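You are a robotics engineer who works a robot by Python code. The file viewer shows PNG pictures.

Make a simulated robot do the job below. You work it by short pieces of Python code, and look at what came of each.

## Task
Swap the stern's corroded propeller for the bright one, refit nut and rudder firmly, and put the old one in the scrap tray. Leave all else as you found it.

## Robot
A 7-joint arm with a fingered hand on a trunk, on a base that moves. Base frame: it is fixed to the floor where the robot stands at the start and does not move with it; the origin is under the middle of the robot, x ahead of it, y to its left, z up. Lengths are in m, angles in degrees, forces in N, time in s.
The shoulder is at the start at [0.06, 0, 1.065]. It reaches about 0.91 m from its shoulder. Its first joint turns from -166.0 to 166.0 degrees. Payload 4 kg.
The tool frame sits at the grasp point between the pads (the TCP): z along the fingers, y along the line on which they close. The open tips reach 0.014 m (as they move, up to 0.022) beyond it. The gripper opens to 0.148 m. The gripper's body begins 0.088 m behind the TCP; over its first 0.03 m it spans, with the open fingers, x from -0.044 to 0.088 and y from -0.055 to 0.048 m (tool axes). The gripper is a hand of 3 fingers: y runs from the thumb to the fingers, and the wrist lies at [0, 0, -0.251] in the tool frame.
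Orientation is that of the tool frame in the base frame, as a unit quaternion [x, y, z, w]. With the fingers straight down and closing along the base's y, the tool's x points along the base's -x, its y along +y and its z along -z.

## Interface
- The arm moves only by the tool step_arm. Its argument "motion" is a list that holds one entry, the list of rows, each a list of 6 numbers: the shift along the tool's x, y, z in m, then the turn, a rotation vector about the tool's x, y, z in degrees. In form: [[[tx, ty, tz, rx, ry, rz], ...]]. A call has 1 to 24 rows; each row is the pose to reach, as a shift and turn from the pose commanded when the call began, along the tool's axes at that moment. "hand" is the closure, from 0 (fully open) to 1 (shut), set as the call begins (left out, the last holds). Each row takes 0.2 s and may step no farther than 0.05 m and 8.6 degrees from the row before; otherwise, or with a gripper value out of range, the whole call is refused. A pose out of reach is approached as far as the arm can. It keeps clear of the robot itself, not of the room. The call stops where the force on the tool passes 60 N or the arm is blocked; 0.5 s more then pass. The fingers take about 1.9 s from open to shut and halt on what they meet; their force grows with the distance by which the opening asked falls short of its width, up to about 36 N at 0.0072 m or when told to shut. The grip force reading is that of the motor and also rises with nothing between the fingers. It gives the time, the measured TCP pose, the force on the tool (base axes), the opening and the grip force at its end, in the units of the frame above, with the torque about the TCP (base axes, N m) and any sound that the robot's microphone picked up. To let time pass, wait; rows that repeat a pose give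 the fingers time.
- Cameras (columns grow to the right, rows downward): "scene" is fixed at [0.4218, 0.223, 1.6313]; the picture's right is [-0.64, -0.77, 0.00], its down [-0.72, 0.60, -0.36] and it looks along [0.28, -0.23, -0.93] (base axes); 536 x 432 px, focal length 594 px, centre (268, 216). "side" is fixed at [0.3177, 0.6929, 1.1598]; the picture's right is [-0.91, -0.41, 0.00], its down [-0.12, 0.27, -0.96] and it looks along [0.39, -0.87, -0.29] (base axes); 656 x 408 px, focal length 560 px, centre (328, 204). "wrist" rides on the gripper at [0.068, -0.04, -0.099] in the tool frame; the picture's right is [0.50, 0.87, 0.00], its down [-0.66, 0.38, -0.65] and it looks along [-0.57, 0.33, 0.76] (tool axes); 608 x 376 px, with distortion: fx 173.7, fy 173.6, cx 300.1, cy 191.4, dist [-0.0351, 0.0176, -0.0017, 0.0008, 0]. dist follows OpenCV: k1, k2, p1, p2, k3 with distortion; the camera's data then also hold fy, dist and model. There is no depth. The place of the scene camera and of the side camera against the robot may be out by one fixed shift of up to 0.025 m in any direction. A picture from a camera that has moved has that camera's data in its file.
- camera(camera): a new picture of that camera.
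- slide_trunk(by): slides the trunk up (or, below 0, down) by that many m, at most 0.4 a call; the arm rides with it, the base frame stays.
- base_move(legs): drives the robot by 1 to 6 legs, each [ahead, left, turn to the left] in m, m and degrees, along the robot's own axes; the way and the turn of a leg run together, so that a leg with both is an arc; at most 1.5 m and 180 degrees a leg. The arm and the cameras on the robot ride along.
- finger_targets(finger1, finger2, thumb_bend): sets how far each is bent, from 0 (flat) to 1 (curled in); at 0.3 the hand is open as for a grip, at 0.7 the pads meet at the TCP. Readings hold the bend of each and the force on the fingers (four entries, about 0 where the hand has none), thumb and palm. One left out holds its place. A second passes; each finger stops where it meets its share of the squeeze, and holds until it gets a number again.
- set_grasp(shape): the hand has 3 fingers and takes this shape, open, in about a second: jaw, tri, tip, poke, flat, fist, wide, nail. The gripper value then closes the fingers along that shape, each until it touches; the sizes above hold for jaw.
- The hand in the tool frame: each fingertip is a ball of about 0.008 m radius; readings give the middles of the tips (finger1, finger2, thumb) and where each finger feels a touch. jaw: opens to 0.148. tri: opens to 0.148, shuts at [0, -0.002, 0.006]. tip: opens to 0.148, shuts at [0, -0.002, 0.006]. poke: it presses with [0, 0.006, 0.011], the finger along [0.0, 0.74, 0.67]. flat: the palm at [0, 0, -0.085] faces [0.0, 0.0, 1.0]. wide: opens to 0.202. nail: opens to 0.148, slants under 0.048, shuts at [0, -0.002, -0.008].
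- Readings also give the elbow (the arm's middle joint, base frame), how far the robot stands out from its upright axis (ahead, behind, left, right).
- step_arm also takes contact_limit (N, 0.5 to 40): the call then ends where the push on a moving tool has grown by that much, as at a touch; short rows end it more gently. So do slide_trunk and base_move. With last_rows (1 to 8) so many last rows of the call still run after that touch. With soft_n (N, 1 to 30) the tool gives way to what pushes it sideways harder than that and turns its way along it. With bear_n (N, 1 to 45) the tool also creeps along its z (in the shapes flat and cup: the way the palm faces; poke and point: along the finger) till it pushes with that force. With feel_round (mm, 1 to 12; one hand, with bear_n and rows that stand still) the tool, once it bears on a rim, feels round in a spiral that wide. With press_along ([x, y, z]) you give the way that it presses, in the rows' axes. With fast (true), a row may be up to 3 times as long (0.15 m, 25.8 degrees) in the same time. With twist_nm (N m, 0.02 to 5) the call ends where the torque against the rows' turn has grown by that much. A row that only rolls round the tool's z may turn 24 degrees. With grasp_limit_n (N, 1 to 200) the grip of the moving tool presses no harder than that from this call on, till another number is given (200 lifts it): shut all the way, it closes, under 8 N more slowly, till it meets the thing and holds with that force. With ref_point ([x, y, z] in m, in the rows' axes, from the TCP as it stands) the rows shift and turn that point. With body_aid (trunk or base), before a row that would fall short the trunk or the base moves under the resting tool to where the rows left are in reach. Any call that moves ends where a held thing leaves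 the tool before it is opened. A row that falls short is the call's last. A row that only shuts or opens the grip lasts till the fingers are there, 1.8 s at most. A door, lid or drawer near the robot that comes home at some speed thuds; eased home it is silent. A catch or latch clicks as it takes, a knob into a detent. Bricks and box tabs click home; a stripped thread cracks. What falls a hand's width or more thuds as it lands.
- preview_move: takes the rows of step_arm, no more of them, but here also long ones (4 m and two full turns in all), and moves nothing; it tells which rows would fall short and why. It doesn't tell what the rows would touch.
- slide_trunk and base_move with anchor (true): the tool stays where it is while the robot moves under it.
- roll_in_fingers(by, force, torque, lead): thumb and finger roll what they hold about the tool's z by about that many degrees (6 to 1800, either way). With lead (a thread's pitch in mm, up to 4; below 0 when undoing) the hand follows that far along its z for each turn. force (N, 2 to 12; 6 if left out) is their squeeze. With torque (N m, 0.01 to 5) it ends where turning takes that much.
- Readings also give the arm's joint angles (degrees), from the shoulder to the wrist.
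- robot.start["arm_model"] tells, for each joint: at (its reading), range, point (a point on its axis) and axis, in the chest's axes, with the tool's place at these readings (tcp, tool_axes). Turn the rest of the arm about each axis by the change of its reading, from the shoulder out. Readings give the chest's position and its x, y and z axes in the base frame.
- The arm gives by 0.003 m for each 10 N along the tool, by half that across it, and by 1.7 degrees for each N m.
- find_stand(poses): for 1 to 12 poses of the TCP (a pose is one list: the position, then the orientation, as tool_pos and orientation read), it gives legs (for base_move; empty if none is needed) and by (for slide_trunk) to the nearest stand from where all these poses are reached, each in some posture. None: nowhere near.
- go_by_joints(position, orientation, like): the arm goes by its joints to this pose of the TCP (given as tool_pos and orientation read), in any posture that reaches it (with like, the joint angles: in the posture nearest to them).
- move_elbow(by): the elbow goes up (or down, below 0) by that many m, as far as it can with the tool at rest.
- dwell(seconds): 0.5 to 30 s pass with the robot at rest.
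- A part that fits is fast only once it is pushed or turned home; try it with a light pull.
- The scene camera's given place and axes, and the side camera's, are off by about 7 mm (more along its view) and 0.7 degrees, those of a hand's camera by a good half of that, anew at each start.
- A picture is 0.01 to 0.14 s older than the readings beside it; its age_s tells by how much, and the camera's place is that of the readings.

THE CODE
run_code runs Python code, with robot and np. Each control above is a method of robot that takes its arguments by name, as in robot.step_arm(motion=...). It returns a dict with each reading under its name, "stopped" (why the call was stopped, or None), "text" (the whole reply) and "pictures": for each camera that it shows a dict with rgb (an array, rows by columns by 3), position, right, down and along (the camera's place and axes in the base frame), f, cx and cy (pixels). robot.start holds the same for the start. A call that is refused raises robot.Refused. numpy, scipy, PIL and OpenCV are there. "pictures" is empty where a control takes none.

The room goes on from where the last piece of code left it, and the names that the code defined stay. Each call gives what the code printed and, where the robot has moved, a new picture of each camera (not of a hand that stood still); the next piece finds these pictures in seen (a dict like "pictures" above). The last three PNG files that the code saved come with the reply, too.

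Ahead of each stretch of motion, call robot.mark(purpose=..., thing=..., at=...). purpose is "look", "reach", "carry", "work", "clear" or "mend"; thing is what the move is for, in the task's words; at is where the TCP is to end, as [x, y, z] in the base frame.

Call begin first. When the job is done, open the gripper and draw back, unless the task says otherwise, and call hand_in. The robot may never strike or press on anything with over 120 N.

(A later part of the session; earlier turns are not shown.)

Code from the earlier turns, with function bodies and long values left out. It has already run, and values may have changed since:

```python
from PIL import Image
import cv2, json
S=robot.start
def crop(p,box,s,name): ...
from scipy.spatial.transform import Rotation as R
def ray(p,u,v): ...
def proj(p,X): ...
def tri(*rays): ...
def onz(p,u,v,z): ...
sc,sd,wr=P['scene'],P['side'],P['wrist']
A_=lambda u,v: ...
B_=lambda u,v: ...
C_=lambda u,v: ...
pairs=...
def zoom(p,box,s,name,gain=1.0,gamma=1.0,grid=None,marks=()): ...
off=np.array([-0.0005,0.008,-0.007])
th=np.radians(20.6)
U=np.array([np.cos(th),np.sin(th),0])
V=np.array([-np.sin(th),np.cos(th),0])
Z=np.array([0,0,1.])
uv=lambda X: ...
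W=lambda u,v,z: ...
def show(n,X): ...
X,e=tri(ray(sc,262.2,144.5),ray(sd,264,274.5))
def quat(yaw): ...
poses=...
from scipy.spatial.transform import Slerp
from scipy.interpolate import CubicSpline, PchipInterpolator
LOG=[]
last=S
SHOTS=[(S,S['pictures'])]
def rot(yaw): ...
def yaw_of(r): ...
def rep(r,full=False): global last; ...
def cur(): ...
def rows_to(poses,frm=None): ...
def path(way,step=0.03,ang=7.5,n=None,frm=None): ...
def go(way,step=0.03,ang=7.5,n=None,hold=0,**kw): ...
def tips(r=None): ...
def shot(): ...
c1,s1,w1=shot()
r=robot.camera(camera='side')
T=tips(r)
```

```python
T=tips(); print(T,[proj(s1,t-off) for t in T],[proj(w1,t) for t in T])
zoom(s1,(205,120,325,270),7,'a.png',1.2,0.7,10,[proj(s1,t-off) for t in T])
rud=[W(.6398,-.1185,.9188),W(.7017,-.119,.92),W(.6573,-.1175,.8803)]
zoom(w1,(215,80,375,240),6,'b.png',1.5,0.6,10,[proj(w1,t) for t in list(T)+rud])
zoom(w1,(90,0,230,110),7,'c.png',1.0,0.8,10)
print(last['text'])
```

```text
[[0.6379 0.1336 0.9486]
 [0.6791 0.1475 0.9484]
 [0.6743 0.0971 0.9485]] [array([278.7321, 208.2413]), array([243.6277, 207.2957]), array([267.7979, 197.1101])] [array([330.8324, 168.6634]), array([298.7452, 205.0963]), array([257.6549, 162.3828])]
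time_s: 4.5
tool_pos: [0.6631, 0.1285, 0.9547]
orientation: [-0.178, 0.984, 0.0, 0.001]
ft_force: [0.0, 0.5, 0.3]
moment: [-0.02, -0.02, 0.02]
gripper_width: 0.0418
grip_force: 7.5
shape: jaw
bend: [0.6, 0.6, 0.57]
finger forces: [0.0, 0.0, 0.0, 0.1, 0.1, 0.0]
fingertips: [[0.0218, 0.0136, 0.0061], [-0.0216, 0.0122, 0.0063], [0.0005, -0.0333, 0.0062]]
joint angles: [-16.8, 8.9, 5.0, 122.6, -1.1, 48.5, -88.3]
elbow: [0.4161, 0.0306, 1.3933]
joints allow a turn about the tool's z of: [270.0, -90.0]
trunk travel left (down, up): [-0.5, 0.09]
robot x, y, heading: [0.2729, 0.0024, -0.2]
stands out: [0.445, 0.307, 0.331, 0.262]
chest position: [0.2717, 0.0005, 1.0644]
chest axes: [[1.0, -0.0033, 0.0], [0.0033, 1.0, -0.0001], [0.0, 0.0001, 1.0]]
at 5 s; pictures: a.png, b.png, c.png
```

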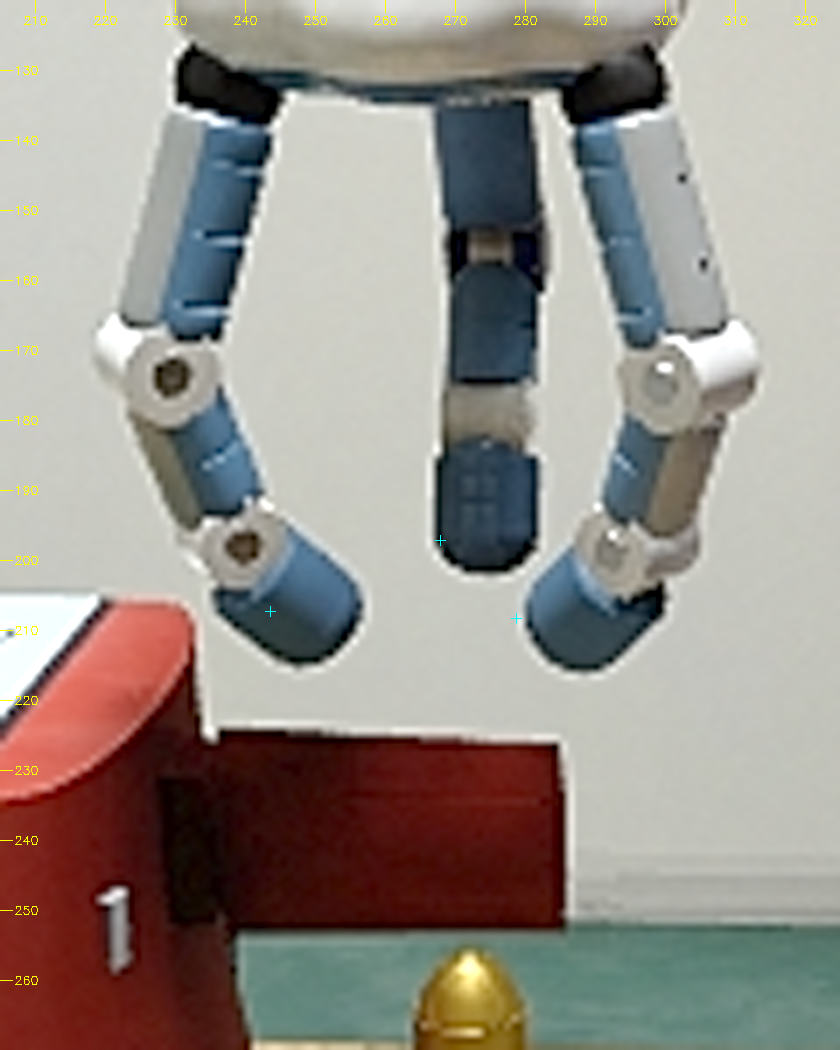

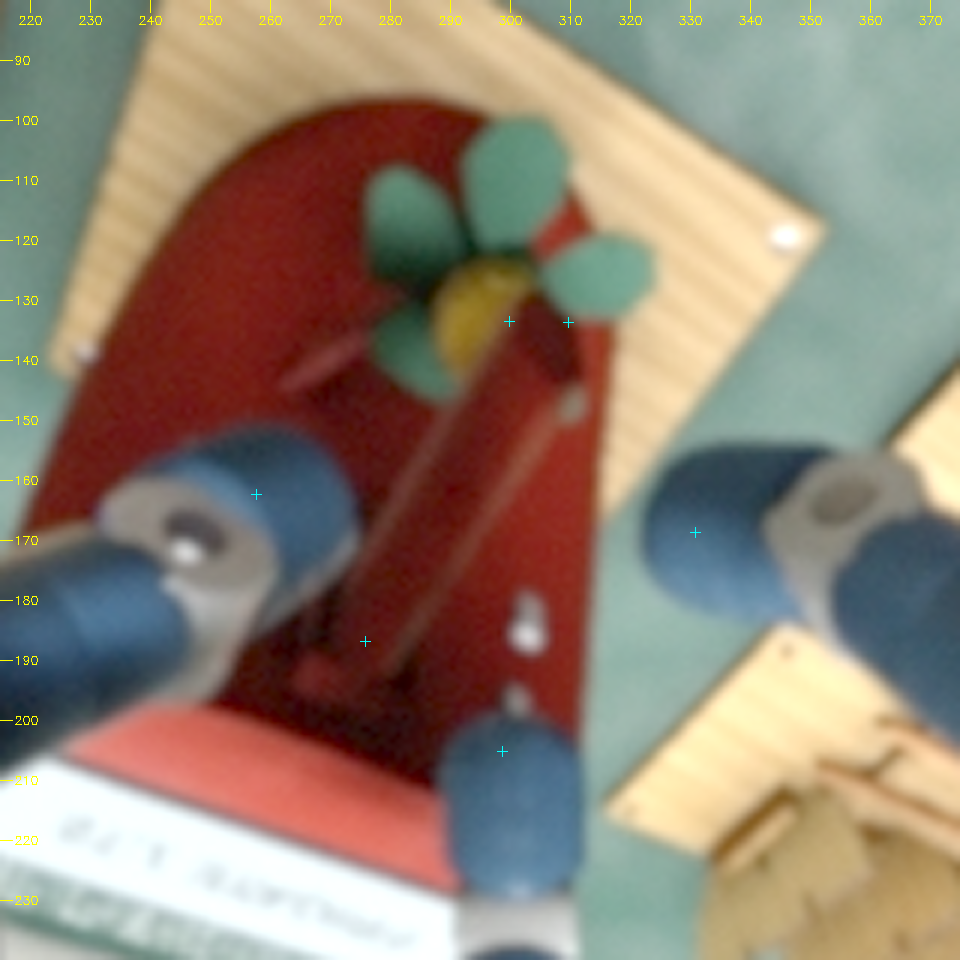

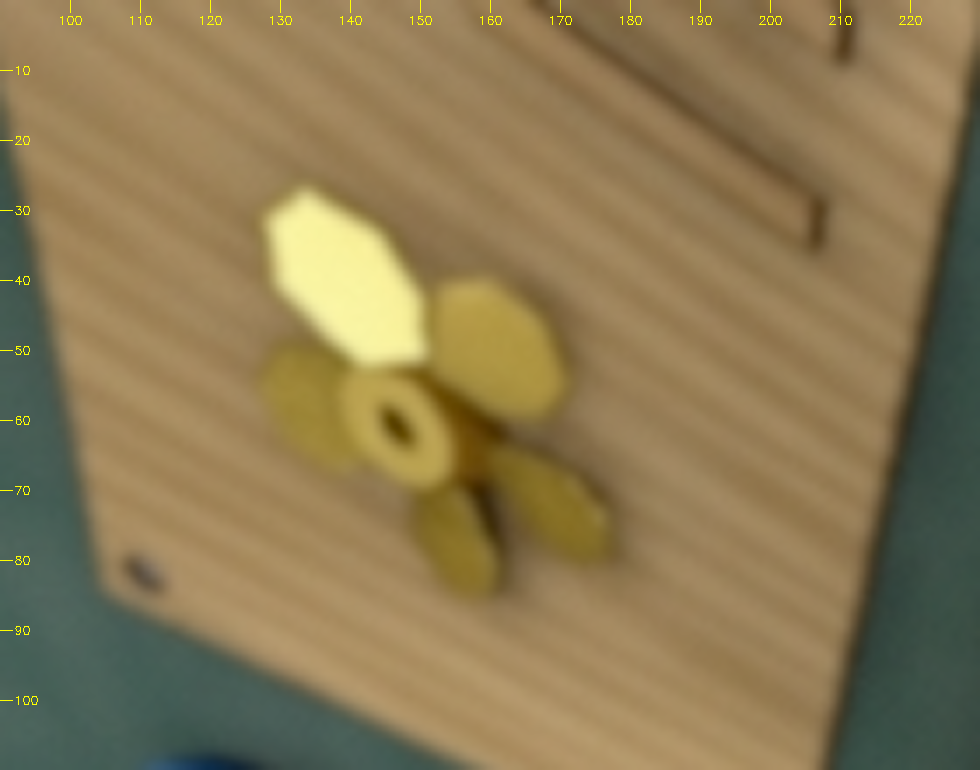

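```python
def pic(n,k=6):
    ps=[robot.camera(camera=n)['pictures'][n] for _ in range(k)]
    p=dict(ps[-1]); p['rgb']=np.mean([q['rgb'] for q in ps],axis=0); 
    return p,ps
s1,ps=pic('side'); print([np.abs(q['rgb'].astype(float)-ps[0]['rgb']).mean() for q in ps])
w1,ps=pic('wrist'); print([np.abs(q['rgb'].astype(float)-ps[0]['rgb']).mean() for q in ps],[q['position'] for q in ps], w1['right'],w1['along'])
c1,_=pic('scene')
zoom(s1,(215,150,320,270),8,'a.png',1.2,0.7,10)
zoom(w1,(215,50,375,240),5,'b.png',1.5,0.6,10)
zoom(c1,(140,160,280,290),7,'c.png',1.0,0.8,10)
```

```text
[np.float64(0.0), np.float64(0.932286684999203), np.float64(0.9316527678144428), np.float64(0.9334623585206441), np.float64(0.9307685218396302), np.float64(0.9349120237525904)]
[np.float64(0.0), np.float64(1.4255071271929824), np.float64(1.4022256438969765), np.float64(0.9515604586599478), np.float64(3.39771719858156), np.float64(1.5142922965658827)] [array([0.6113, 0.0671, 1.0525]), array([0.6113, 0.0671, 1.0525]), array([0.6113, 0.0671, 1.0525]), array([0.6113, 0.0671, 1.0525]), array([0.6113, 0.0671, 1.0525]), array([0.6113, 0.0671, 1.0525])] [-0.7729  0.6346 -0.002 ] [ 0.4156  0.5038 -0.7573]
at 5 s; pictures: a.png, b.png, c.png
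```

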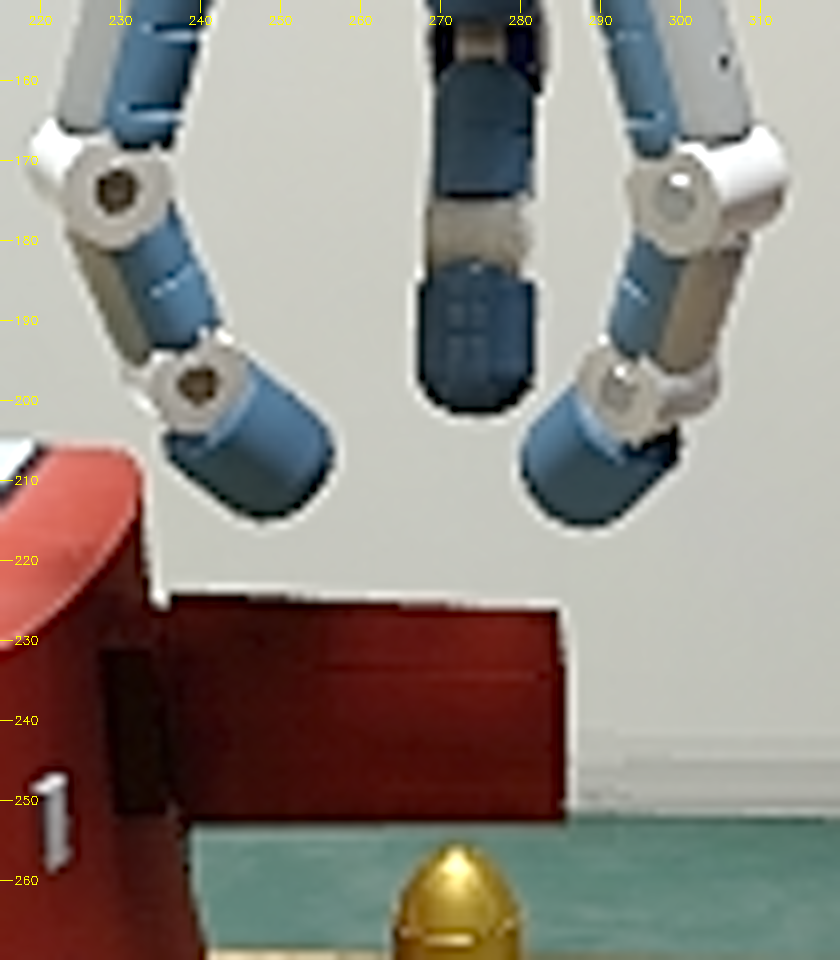

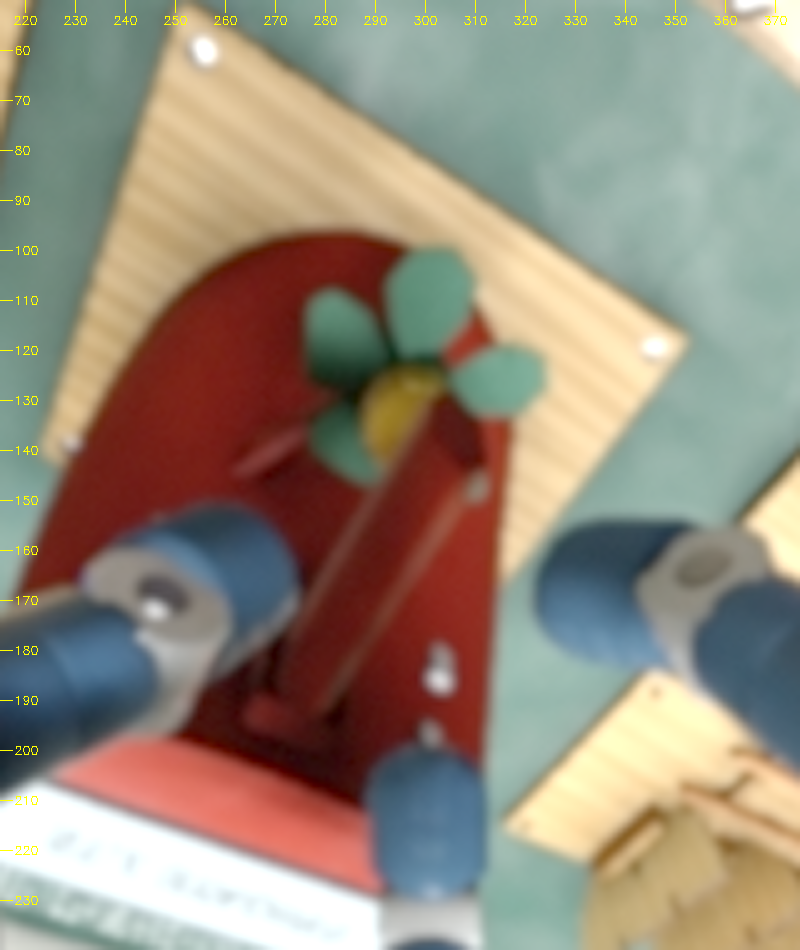

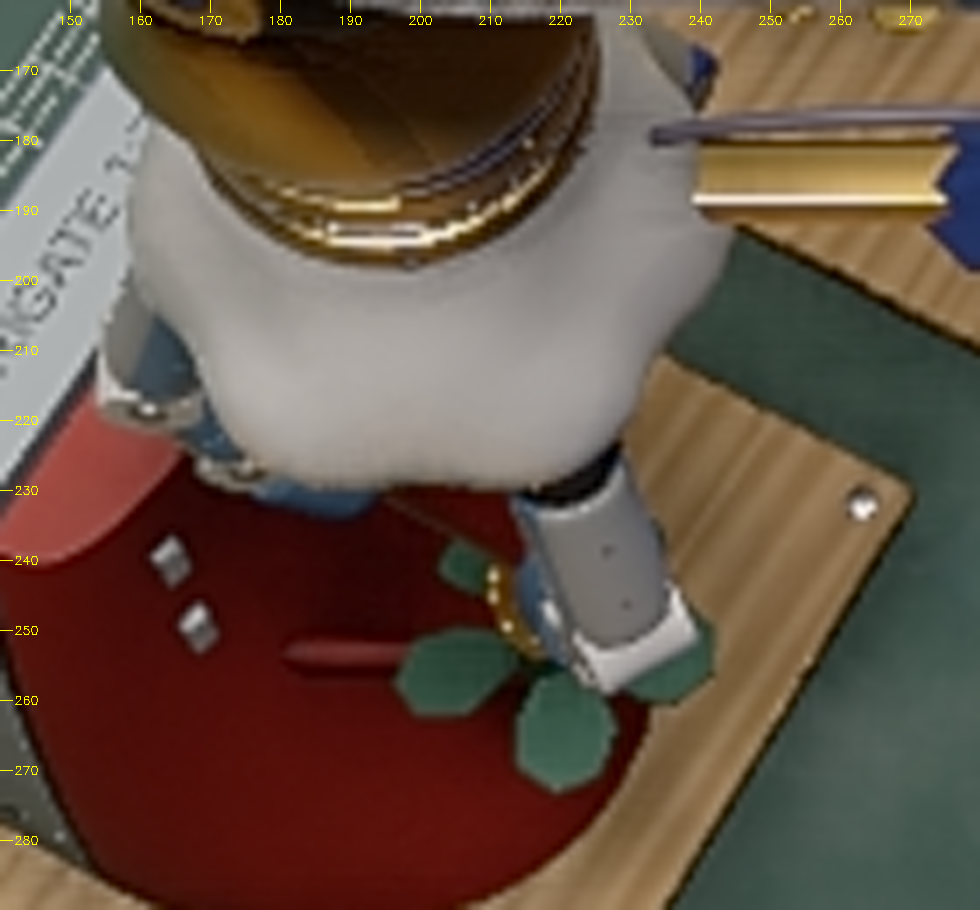

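```python
zoom(w1,(90,0,260,160),6,'a.png',1.0,0.8,10)
zoom(wr,(180,140,330,270),7,'b.png',1.0,0.8,10)
zoom(w1,(190,110,340,260),7,'c.png',1.5,0.7,10)
```

```text
at 5 s; pictures: a.png, b.png, c.png
```

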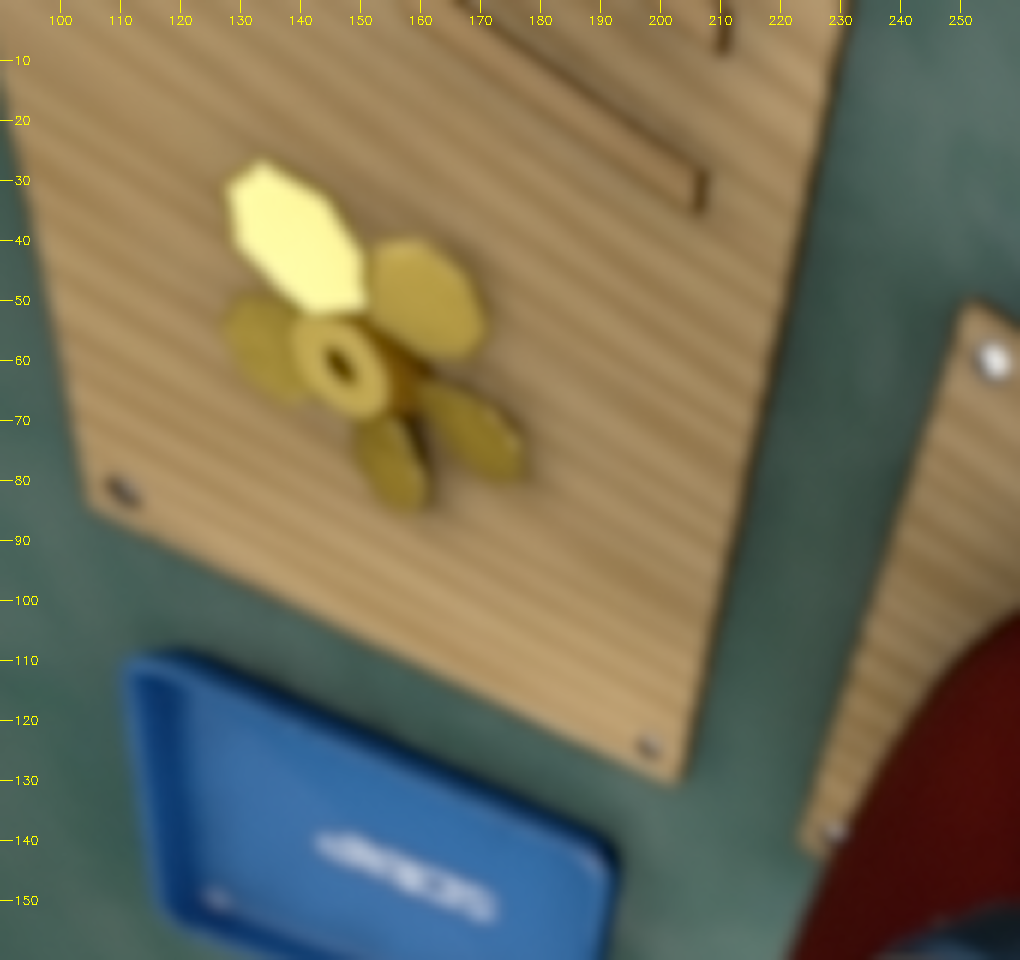

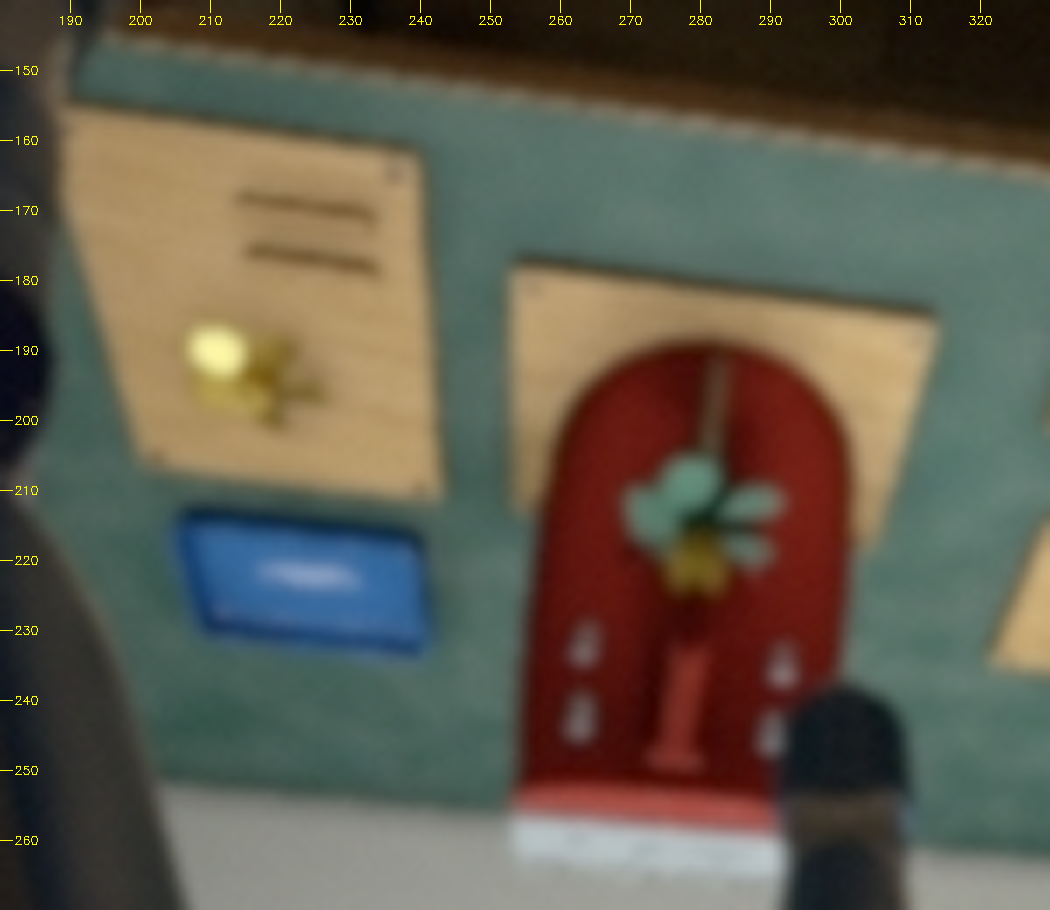

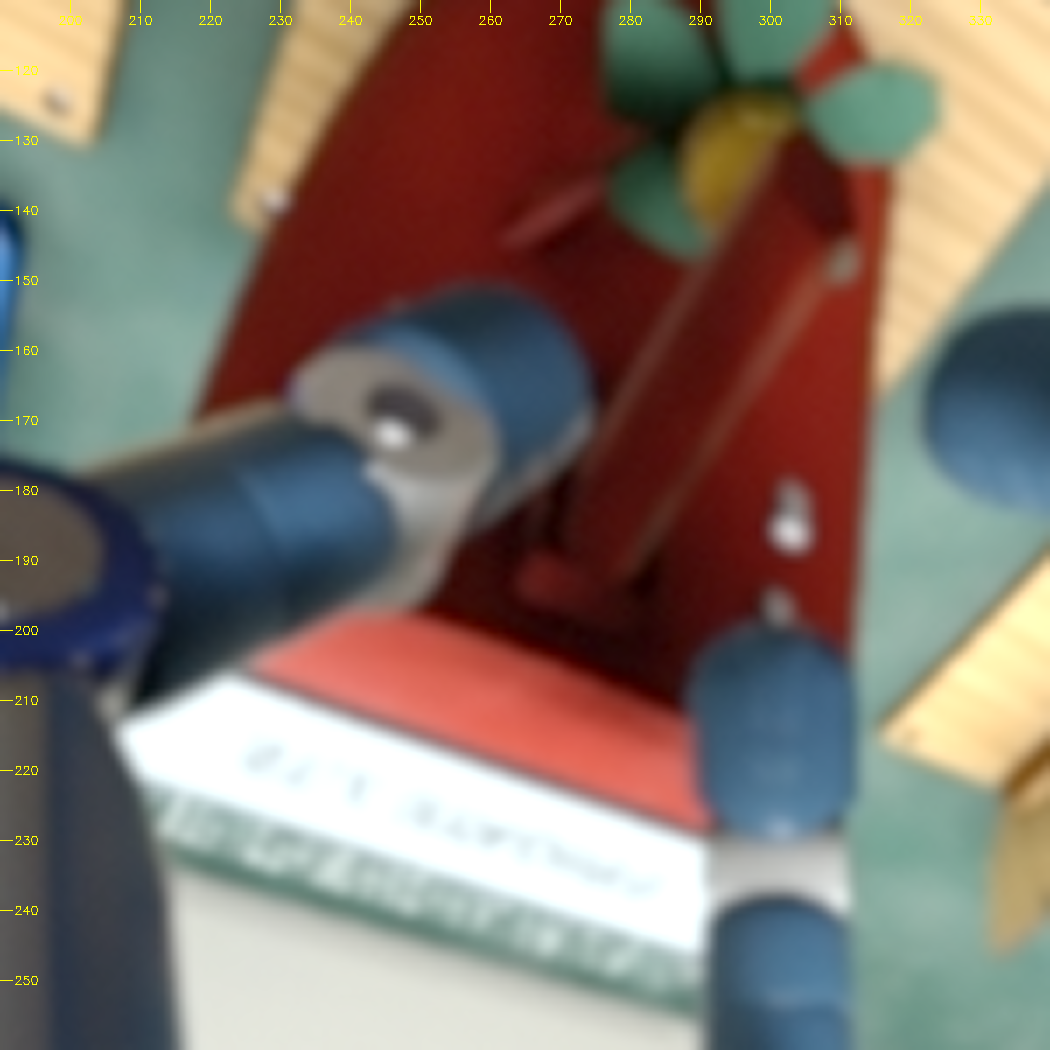

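```python
from scipy.optimize import least_squares
def adj(p,x):
    """camera p corrected by x: shift and rotation in the camera's own axes"""
    M=np.array([p['right'],p['down'],p['along']],float).T
    u_,_,vt=np.linalg.svd(M);M=u_@vt
    q=dict(p);q['position']=np.array(p['position'])+M@x[:3]
    M2=M@R.from_rotvec(x[3:6]).as_matrix()
    q['right'],q['down'],q['along']=M2.T
    return q
OBS=[]  # (camera name, picture, point name, pixel, sigma)
def ob(cn,p,d,s=0.5):
    for k,px in d.items(): OBS.append((cn,p,k,np.array(px,float),s))
for k,(a,b) in pairs.items():
    if k.startswith(('s','p','grey','block')): ob('scene',sc,{k:a});ob('side',sd,{k:b})
ob('scene',sc,{'p3':C_(101,451),'p4':C_(335,100),'hub':(262.2,144.7),'rudTipTop':(227.3,237.6),'rudRootTop':(185.6,215)})
ob('side',sd,{'rudTipTop':(284.6,226.2),'rudRootTop':(236.2,224.3)})
ob('wrist',w1,{'s1':(255.6,60),'s2':(346,119.3),'p3':(198.2,124.3),'p4':(110.4,82),'hub':(146.5,60.8),'greyFR':(222.5,206),'greyFL':(206.5,214.5)},0.6)
ob('wrist',wr,{'s1':(256,181),'s2':(310.5,188),'p2':(236.3,164.8),'p3':(239.8,209.6),'p4':(202.3,205.3),'greyFR':(253.2,256),'greyFL':(253,262)},0.7)
HOBS=[] # (camera name, picture, reading, state key, finger index, pixel, sigma)
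st1=last
for i,px in enumerate([(571.4,128),(437,120),(514.6,110)]): HOBS.append(('side',sd,S,'open',i,np.array(px),0.8))
for i,px in enumerate([(472.5,413),(362,295)]): HOBS.append(('scene',sc,S,'open',i,np.array(px),0.8))
for i,px in enumerate([(288,207.8),(248.8,207),(274.6,194.3)]): HOBS.append(('side',s1,st1,'h78',i,np.array(px),0.6))
for i,px in enumerate([(336.5,168.5),(300.5,210.5),(259,166)]): HOBS.append(('wrist',w1,st1,'h78',i,np.array(px),0.8))
HST={'open':[0.082,0.006,0.082,0.006],'h78':[0.027,0.006,0.03,0.006]}
EXTRA=[]
def htip(h,i):
    return [np.array([h[0]*.866,h[0]*.5,h[1]]),np.array([-h[0]*.866,h[0]*.5,h[1]]),np.array([0,-h[2],h[3]])][i]
CAL={}
def BA(verbose=True):
    global CAL,PT,HS
    names=sorted({o[2] for o in OBS}); hs=list(HST)
    x0=np.r_[np.zeros(21),np.concatenate([HST[k] for k in hs]),np.concatenate([tri(*[ray(o[1],*o[3]) for o in OBS if o[2]==n])[0] for n in names])]
    nh=21+4*len(hs)
    def f(x,det=False):
        cal={'scene':x[:6],'side':x[6:12],'wrist':x[12:18]}; sh=x[18:21]
        H={k:x[21+4*i:25+4*i] for i,k in enumerate(hs)}
        pt={n:x[nh+3*i:nh+3*i+3] for i,n in enumerate(names)}
        cache={}
        def cam(cn,p):
            if id(p) not in cache: cache[id(p)]=adj(p,cal[cn])
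            return cache[id(p)]
        res=[]
        for cn,p,k,px,s in OBS:
            e=proj(cam(cn,p),pt[k])-px;res+=list(e/s)
            if det and np.abs(e).max()>0.8: print(cn,k,e.round(1))
        for cn,p,r,k,i,px,s in HOBS:
            X=np.array(r['tool_pos'])+R.from_quat(r['orientation']).apply(htip(H[k],i))
            e=proj(cam(cn,p),X)-px;res+=list(e/s)
            if det and np.abs(e).max()>0.8: print(cn,k,i,e.round(1))
        for cn,p in(('scene',sc),('side',sd)):
            M=np.array([p['right'],p['down'],p['along']])
            res+=list((cal[cn][:3]-M@sh)/[.004,.004,.007])+list(cal[cn][3:]/np.radians(.45))
        res+=list(sh/.012)+list(cal['wrist'][:3]/[.002,.002,.004])+list(cal['wrist'][3:]/np.radians(.3))
        for k in hs: res+=list((H[k]-HST[k])/([.001,.002,.001,.002] if k=='open' else [.004,.002,.004,.002]))
        for a,b in(('s1','s2'),('s1','s3'),('p1','p2'),('p1','p3'),('p1','p4'),('s1','p1'),('greyNL','greyFR'),('greyNR','greyFL')): res.append((pt[a][2]-pt[b][2])/(.002 if a+b=='s1p1' else .0004))
        for g in EXTRA: res+=list(g(pt))
        if det: return cal,pt,H
        return np.array(res)
    so=least_squares(f,x0,x_scale=1e-3,loss='soft_l1',f_scale=2)
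    CAL,PT,HS=f(so.x,True)
    cov=np.linalg.inv(so.jac.T@so.jac); sg=np.sqrt(np.diag(cov))
    print('cost',so.cost); print({k:(v[:3]*1000).round(1).tolist()+np.degrees(v[3:]).round(2).tolist() for k,v in CAL.items()},HS)
    if verbose:
        for i,n in enumerate(names): print(n,uv(PT[n]),(sg[nh+3*i:nh+3*i+3]*1000).round(1))
BA()
d=PT['s3']-PT['s2'];print(np.degrees(np.arctan2(d[1],d[0])));d=PT['s2']-PT['s1'];print(np.degrees(np.arctan2(-d[0],d[1])))
```

```text
side greyNL [ 0.1 -1.1]
scene greyFR [-0.8  1.9]
wrist greyFR [-8.3 -2.6]
wrist greyFL [-0.5  3.3]
wrist greyFR [2.  0.5]
wrist greyFL [ 1.2 -0.8]
scene open 1 [ 3.1 -0.8]
wrist h78 1 [ 0.6 -0.9]
cost 78.00120067176138
{'scene': [-9.8, 9.0, -9.0, 0.13, -0.16, -0.36], 'side': [-3.4, 9.6, -23.7, -0.11, -0.47, -0.04], 'wrist': [-3.9, -2.5, -0.9, -0.2, 0.77, -0.23]} {'open': array([0.0838, 0.0053, 0.0819, 0.0052]), 'h78': array([0.0286, 0.0073, 0.0345, 0.005 ])}
blockNL [ 0.7202 -0.1049  0.9123] [1.  1.1 1.5]
blockNR [ 0.7112 -0.1048  0.9125] [1.  1.1 1.5]
greyFL [ 0.7774 -0.1712  0.9247] [1.  1.1 1.5]
greyFR [ 0.7468 -0.1681  0.9267] [1.5 1.6 1.6]
greyNL [ 0.7757 -0.0554  0.9263] [1.1 1.1 1.6]
greyNR [ 0.7466 -0.0571  0.9248] [1.  1.1 1.5]
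hub [ 0.7214 -0.3301  0.7503] [4.7 3.6 8.9]
p1 [ 0.5987 -0.3905  0.7298] [1.7 2.3 2. ]
p2 [ 0.5982 -0.2591  0.7297] [1.4 1.8 2. ]
p3 [ 0.7892 -0.2587  0.7298] [1.8 1.6 2.1]
p4 [ 0.7905 -0.3902  0.7298] [2.2 2.2 2.1]
rudRootTop [ 0.7103 -0.1143  0.9181] [1.  1.1 1.5]
rudTipTop [ 0.6473 -0.1153  0.9167] [0.8 1.1 1.5]
s1 [ 0.6456 -0.2018  0.7321] [1.1 1.4 1.8]
s2 [ 0.6442 -0.0301  0.7322] [0.9 1.2 1.7]
s3 [ 0.7861 -0.0295  0.7321] [1.3 1.3 1.8]
20.86597718131134
21.06917059590957
at 5 s; pictures: none, as the robot has not moved
```

```python
OBS[:]=[o for o in OBS if not(o[0]=='wrist' and o[2].startswith('grey'))]
HOBS[:]=[(h[:6]+((1.5,) if h[0]=='scene' else (h[6],))) for h in HOBS]
BA()
d=PT['s3']-PT['s2'];print(np.degrees(np.arctan2(d[1],d[0])));d=PT['s2']-PT['s1'];print(np.degrees(np.arctan2(-d[0],d[1])))
def cam(n,p=None): return adj(p if p is not None else seen[n],CAL[n])
def uvp(p,*pts): return [proj(p,W(*q)) for q in pts]
a=uv(PT['rudTipTop']);b=uv(PT['rudRootTop']);vv=(a[1]+b[1])/2
box=[(a[0],vv,a[2]),(b[0],vv,b[2])]+[(u_,vv+dv,z_) for u_ in(a[0],b[0]) for dv in(-.007,.007) for z_ in(b[2]-.0105,b[2]-.0365)]
zoom(w1,(250,110,330,210),10,'a.png',1.8,0.6,10,uvp(cam('wrist',w1),*box))
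zoom(sd,(222,215,306,270),12,'b.png',1.3,0.6,10,uvp(cam('side',sd),*box))
zoom(sc,(168,198,250,260),12,'c.png',1.3,0.6,10,uvp(cam('scene',sc),*box))
```

```text
scene open 1 [2.9 0.1]
cost 16.20001944920815
{'scene': [-8.3, 7.1, -10.4, 0.1, -0.23, -0.04], 'side': [-4.5, 7.6, -24.8, -0.28, -0.41, 0.05], 'wrist': [-2.1, -2.0, 1.5, 0.05, 0.26, -0.27]} {'open': array([0.0834, 0.005 , 0.082 , 0.0054]), 'h78': array([0.0286, 0.0071, 0.0334, 0.005 ])}
blockNL [ 0.7213 -0.1071  0.9116] [1.1 1.2 1.6]
blockNR [ 0.7123 -0.107   0.9118] [1.  1.2 1.6]
greyFL [ 0.7789 -0.1735  0.9247] [1.2 1.4 1.5]
greyFR [ 0.7488 -0.1742  0.9247] [1.1 1.4 1.5]
greyNL [ 0.7777 -0.0582  0.9246] [1.2 1.2 1.5]
greyNR [ 0.7479 -0.059   0.9246] [1.1 1.2 1.5]
hub [ 0.7233 -0.334   0.745 ] [4.6 3.6 8.6]
p1 [ 0.5987 -0.3928  0.7275] [1.7 2.3 2.1]
p2 [ 0.5987 -0.2613  0.7274] [1.4 1.8 2.1]
p3 [ 0.7906 -0.2613  0.7275] [1.8 1.6 2.1]
p4 [ 0.7914 -0.3936  0.7275] [2.2 2.2 2.1]
rudRootTop [ 0.7114 -0.1165  0.9174] [1.  1.3 1.6]
rudTipTop [ 0.6481 -0.1171  0.916 ] [0.9 1.2 1.5]
s1 [ 0.6464 -0.203   0.7306] [1.1 1.4 1.8]
s2 [ 0.6455 -0.0314  0.7306] [1.  1.1 1.7]
s3 [ 0.7882 -0.0314  0.7306] [1.4 1.3 1.8]
20.61447962609556
20.88236030912811
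at 5 s; pictures: a.png, b.png, c.png
```

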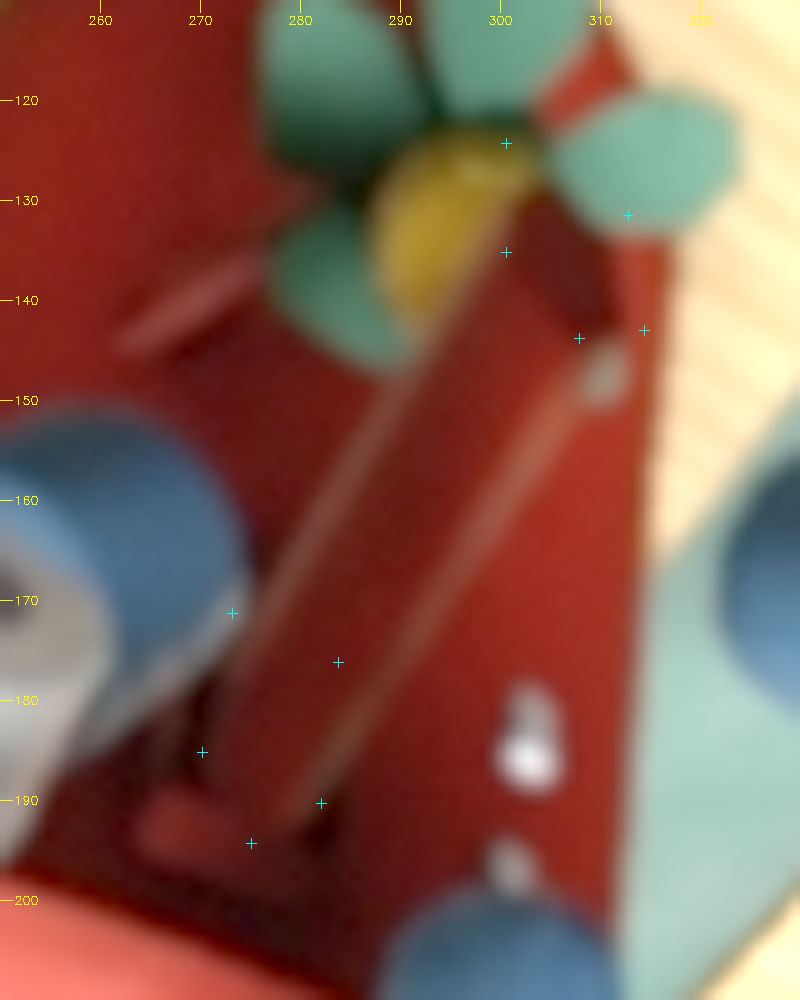

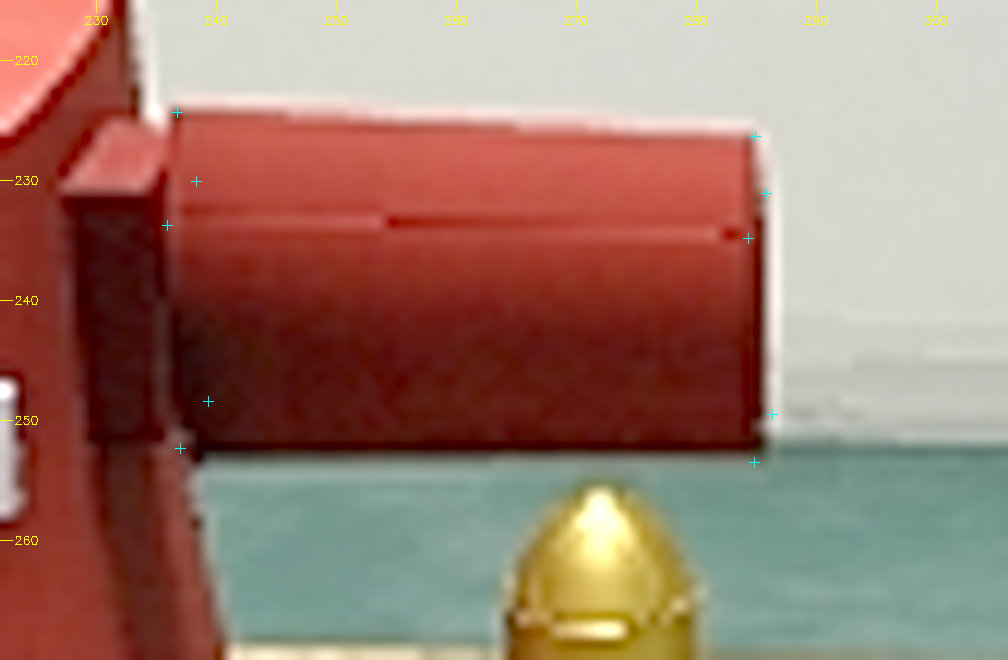

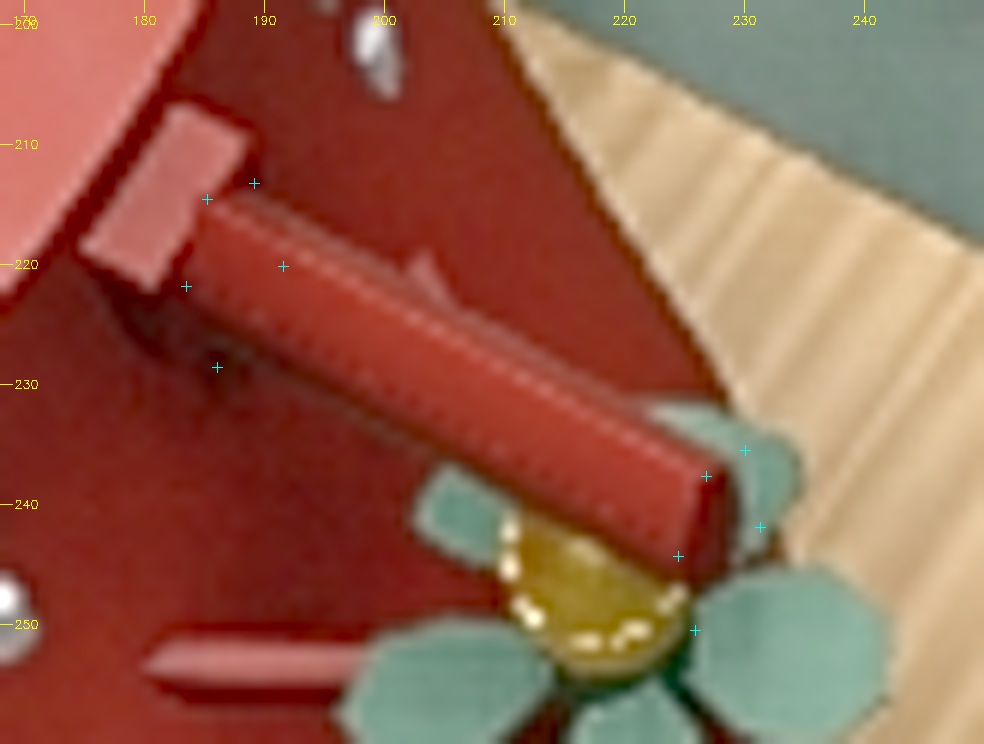

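```python
def projN(p,X):
    d=X-p['position']; c=np.stack([d@p['right'],d@p['down'],d@p['along']],-1)
    x,y=c[...,0]/c[...,2],c[...,1]/c[...,2]
    if 'dist' in p:
        k1,k2,p1,p2,k3=p['dist'];r2=x*x+y*y;k=1+k1*r2+k2*r2**2
        x,y=x*k+2*p1*x*y+p2*(r2+2*x*x),y*k+p1*(r2+2*y*y)+2*p2*x*y
    return p['cx']+p['f']*x,p['cy']+p.get('fy',p['f'])*y
def rect(p,c,ex,ey,hx,hy,res=0.0001,gain=1.,gamma=.7,tick=0.005,marks=(),circ=()):
    """picture of the plane through c; ex to the right, ey up"""
    xs=np.arange(-hx,hx,res);ys=np.arange(hy,-hy,-res)
    X=c+xs[None,:,None]*ex+ys[:,None,None]*ey
    a,b=projN(p,X)
    im=cv2.remap(np.asarray(p['rgb'],np.float32),(a-.5).astype(np.float32),(b-.5).astype(np.float32),cv2.INTER_CUBIC)
    im=np.ascontiguousarray((np.clip(im/255*gain,0,1)**gamma*255).astype(np.uint8))
    for x in np.arange(-int(hx/tick),int(hx/tick)+1)*tick:
        for y in np.arange(-int(hy/tick),int(hy/tick)+1)*tick:
            cv2.circle(im,(int((x+hx)/res),int((hy-y)/res)),3 if abs(x)+abs(y)<1e-9 else 1,(0,255,255),-1)
    for x,y,r in circ: cv2.circle(im,(int((x+hx)/res),int((hy-y)/res)),int(r/res),(255,0,255),1)
    return im
def save(name,*ims):
    h=max(i.shape[0] for i in ims)
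    Image.fromarray(np.hstack([np.pad(i,((0,h-i.shape[0]),(0,4),(0,0))) for i in ims])).save(name)
w1,_=pic('wrist',12)
c=W(.648,-.117,.898)
save('a.png',rect(cam('wrist',w1),c,-V,Z,.022,.035,gain=2.5),rect(cam('scene',sc),c,-V,Z,.022,.035,gain=2))
```

```text
at 5 s; pictures: a.png
```

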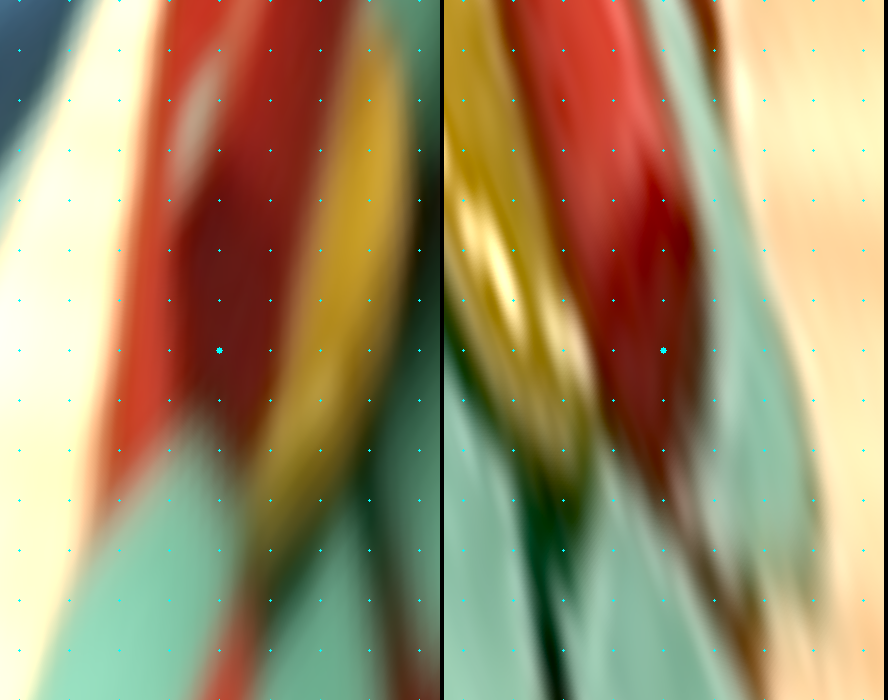

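```python
YB=20.7
g=W(.670,-.112,.9085)
robot.mark(purpose='reach',thing='rudder',at=list(map(float,g)))
r=go([(g,rot(YB))],step=0.012,contact_limit=4)
if not r['stopped']:
    rep(robot.step_arm(motion=[[[0]*6]],hand=1.0,grasp_limit_n=25))
    print(last['text'])
```

```text
t 6.9 uvz [ 0.6694 -0.1119  0.9062] yaw 20.6 tilt [-0.02 -0.11] F [-0.1  0.1 -1. ] M [-0.034  0.023  0.   ] w 0.0327 g 0.0 stop None
    finger forces: [0.0, 0.1, 0.0, 0.0, 0.0, 0.1]
    fingertips: [[0.0203, 0.0115, 0.0066], [-0.0208, 0.0118, 0.0064], [0.0005, -0.024, 0.0059]]
    joint angles: [-17.1, 15.0, 5.1, 124.9, -2.1, 40.3, -87.1]
    joints allow a turn about the tool's z of: [320.0, -140.0]
t 8.2 uvz [ 0.6691 -0.1113  0.9064] yaw 20.6 tilt [-0.02 -0.11] F [-1.8  1.5  0.7] M [ 0.013  0.006 -0.03 ] w 0.0133 g 17.3 stop None
    mean force: [-0.27, 0.17, 0.08]
    finger forces: [2.2, 0.2, 0.1, 0.1, 0.5, 0.0]
    fingertips: [[0.0089, 0.0055, 0.0079], [-0.0114, 0.0086, 0.0064], [0.0005, -0.021, 0.0058]]
    touch: [[0.0091, -0.0008, 0.0083], -, [-0.0001, -0.0119, 0.0057]]
    joint angles: [-17.1, 14.9, 5.1, 124.9, -2.1, 40.3, -87.1]
    joints allow a turn about the tool's z of: [320.0, -140.0]
time_s: 8.2
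tool_pos: [0.6655, 0.1312, 0.9064]
orientation: [-0.179, 0.984, -0.001, 0.0]
ft_force: [-2.2, 0.8, 0.7]
mean force: [-0.27, 0.17, 0.08]
moment: [0.01, 0.01, -0.03]
gripper_width: 0.0133
grip_force: 17.3
shape: jaw
bend: [0.68, 0.66, 0.64]
finger forces: [2.2, 0.2, 0.1, 0.1, 0.5, 0.0]
fingertips: [[0.0089, 0.0055, 0.0079], [-0.0114, 0.0086, 0.0064], [0.0005, -0.021, 0.0058]]
touch: [[0.0091, -0.0008, 0.0083], -, [-0.0001, -0.0119, 0.0057]]
joint angles: [-17.1, 14.9, 5.1, 124.9, -2.1, 40.3, -87.1]
elbow: [0.4442, 0.0388, 1.3799]
joints allow a turn about the tool's z of: [320.0, -140.0]
trunk travel left (down, up): [-0.5, 0.09]
robot x, y, heading: [0.2729, 0.0025, -0.2]
stands out: [0.449, 0.307, 0.331, 0.262]
chest position: [0.2715, 0.0007, 1.0644]
chest axes: [[1.0, -0.0032, 0.0001], [0.0032, 1.0, -0.0002], [-0.0001, 0.0002, 1.0]]
at 8 s; pictures: scene, wrist, side
```

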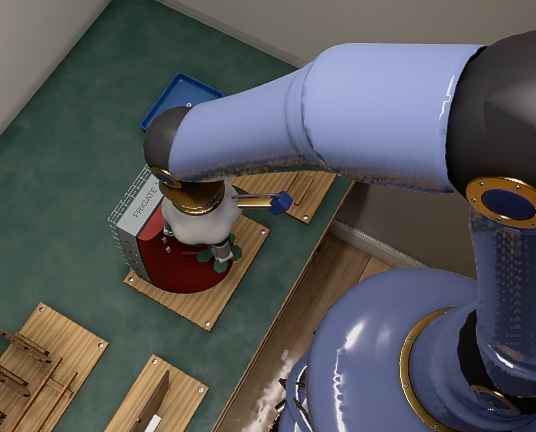

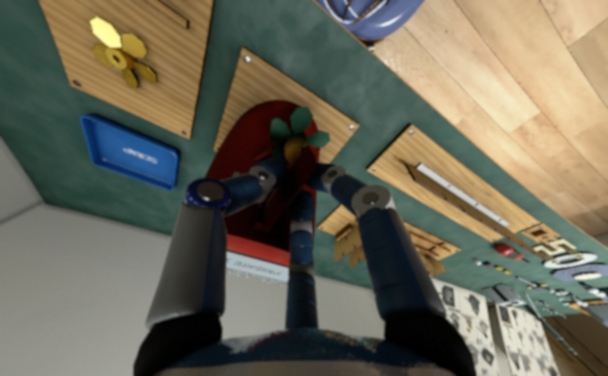

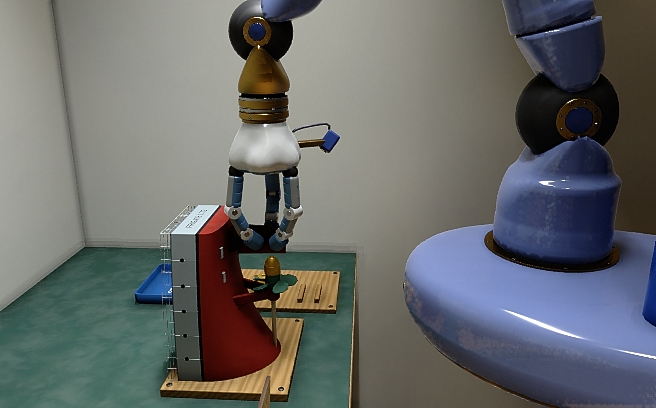

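```python
rep(robot.dwell(seconds=0.5))
s2,_=pic('side');w2,_=pic('wrist')
zoom(s2,(215,170,320,290),8,'a.png',1.4,0.6,10)
zoom(w2,(240,90,360,250),6,'b.png',2,0.6,10)
```

```text
t 8.7 uvz [ 0.6685 -0.1114  0.906 ] yaw 20.6 tilt [-0.02 -0.11] F [-1.4  0.8  0.3] M [-0.004 -0.009  0.   ] w 0.0127 g 24.4 stop None
    mean force: [-1.29, 1.78, 0.18]
    finger forces: [23.7, 0.0, 0.1, 0.0, 22.8, 0.0]
    fingertips: [[0.0039, 0.0053, 0.0049], [-0.006, 0.0046, 0.0039], [0.0, -0.0172, 0.0051]]
    touch: [[0.0021, 0.002, 0.0051], -, [0.0003, -0.0118, 0.0046]]
    joint angles: [-17.1, 15.0, 5.1, 125.0, -2.1, 40.1, -87.1]
at 9 s; pictures: scene, wrist, side, a.png, b.png
```

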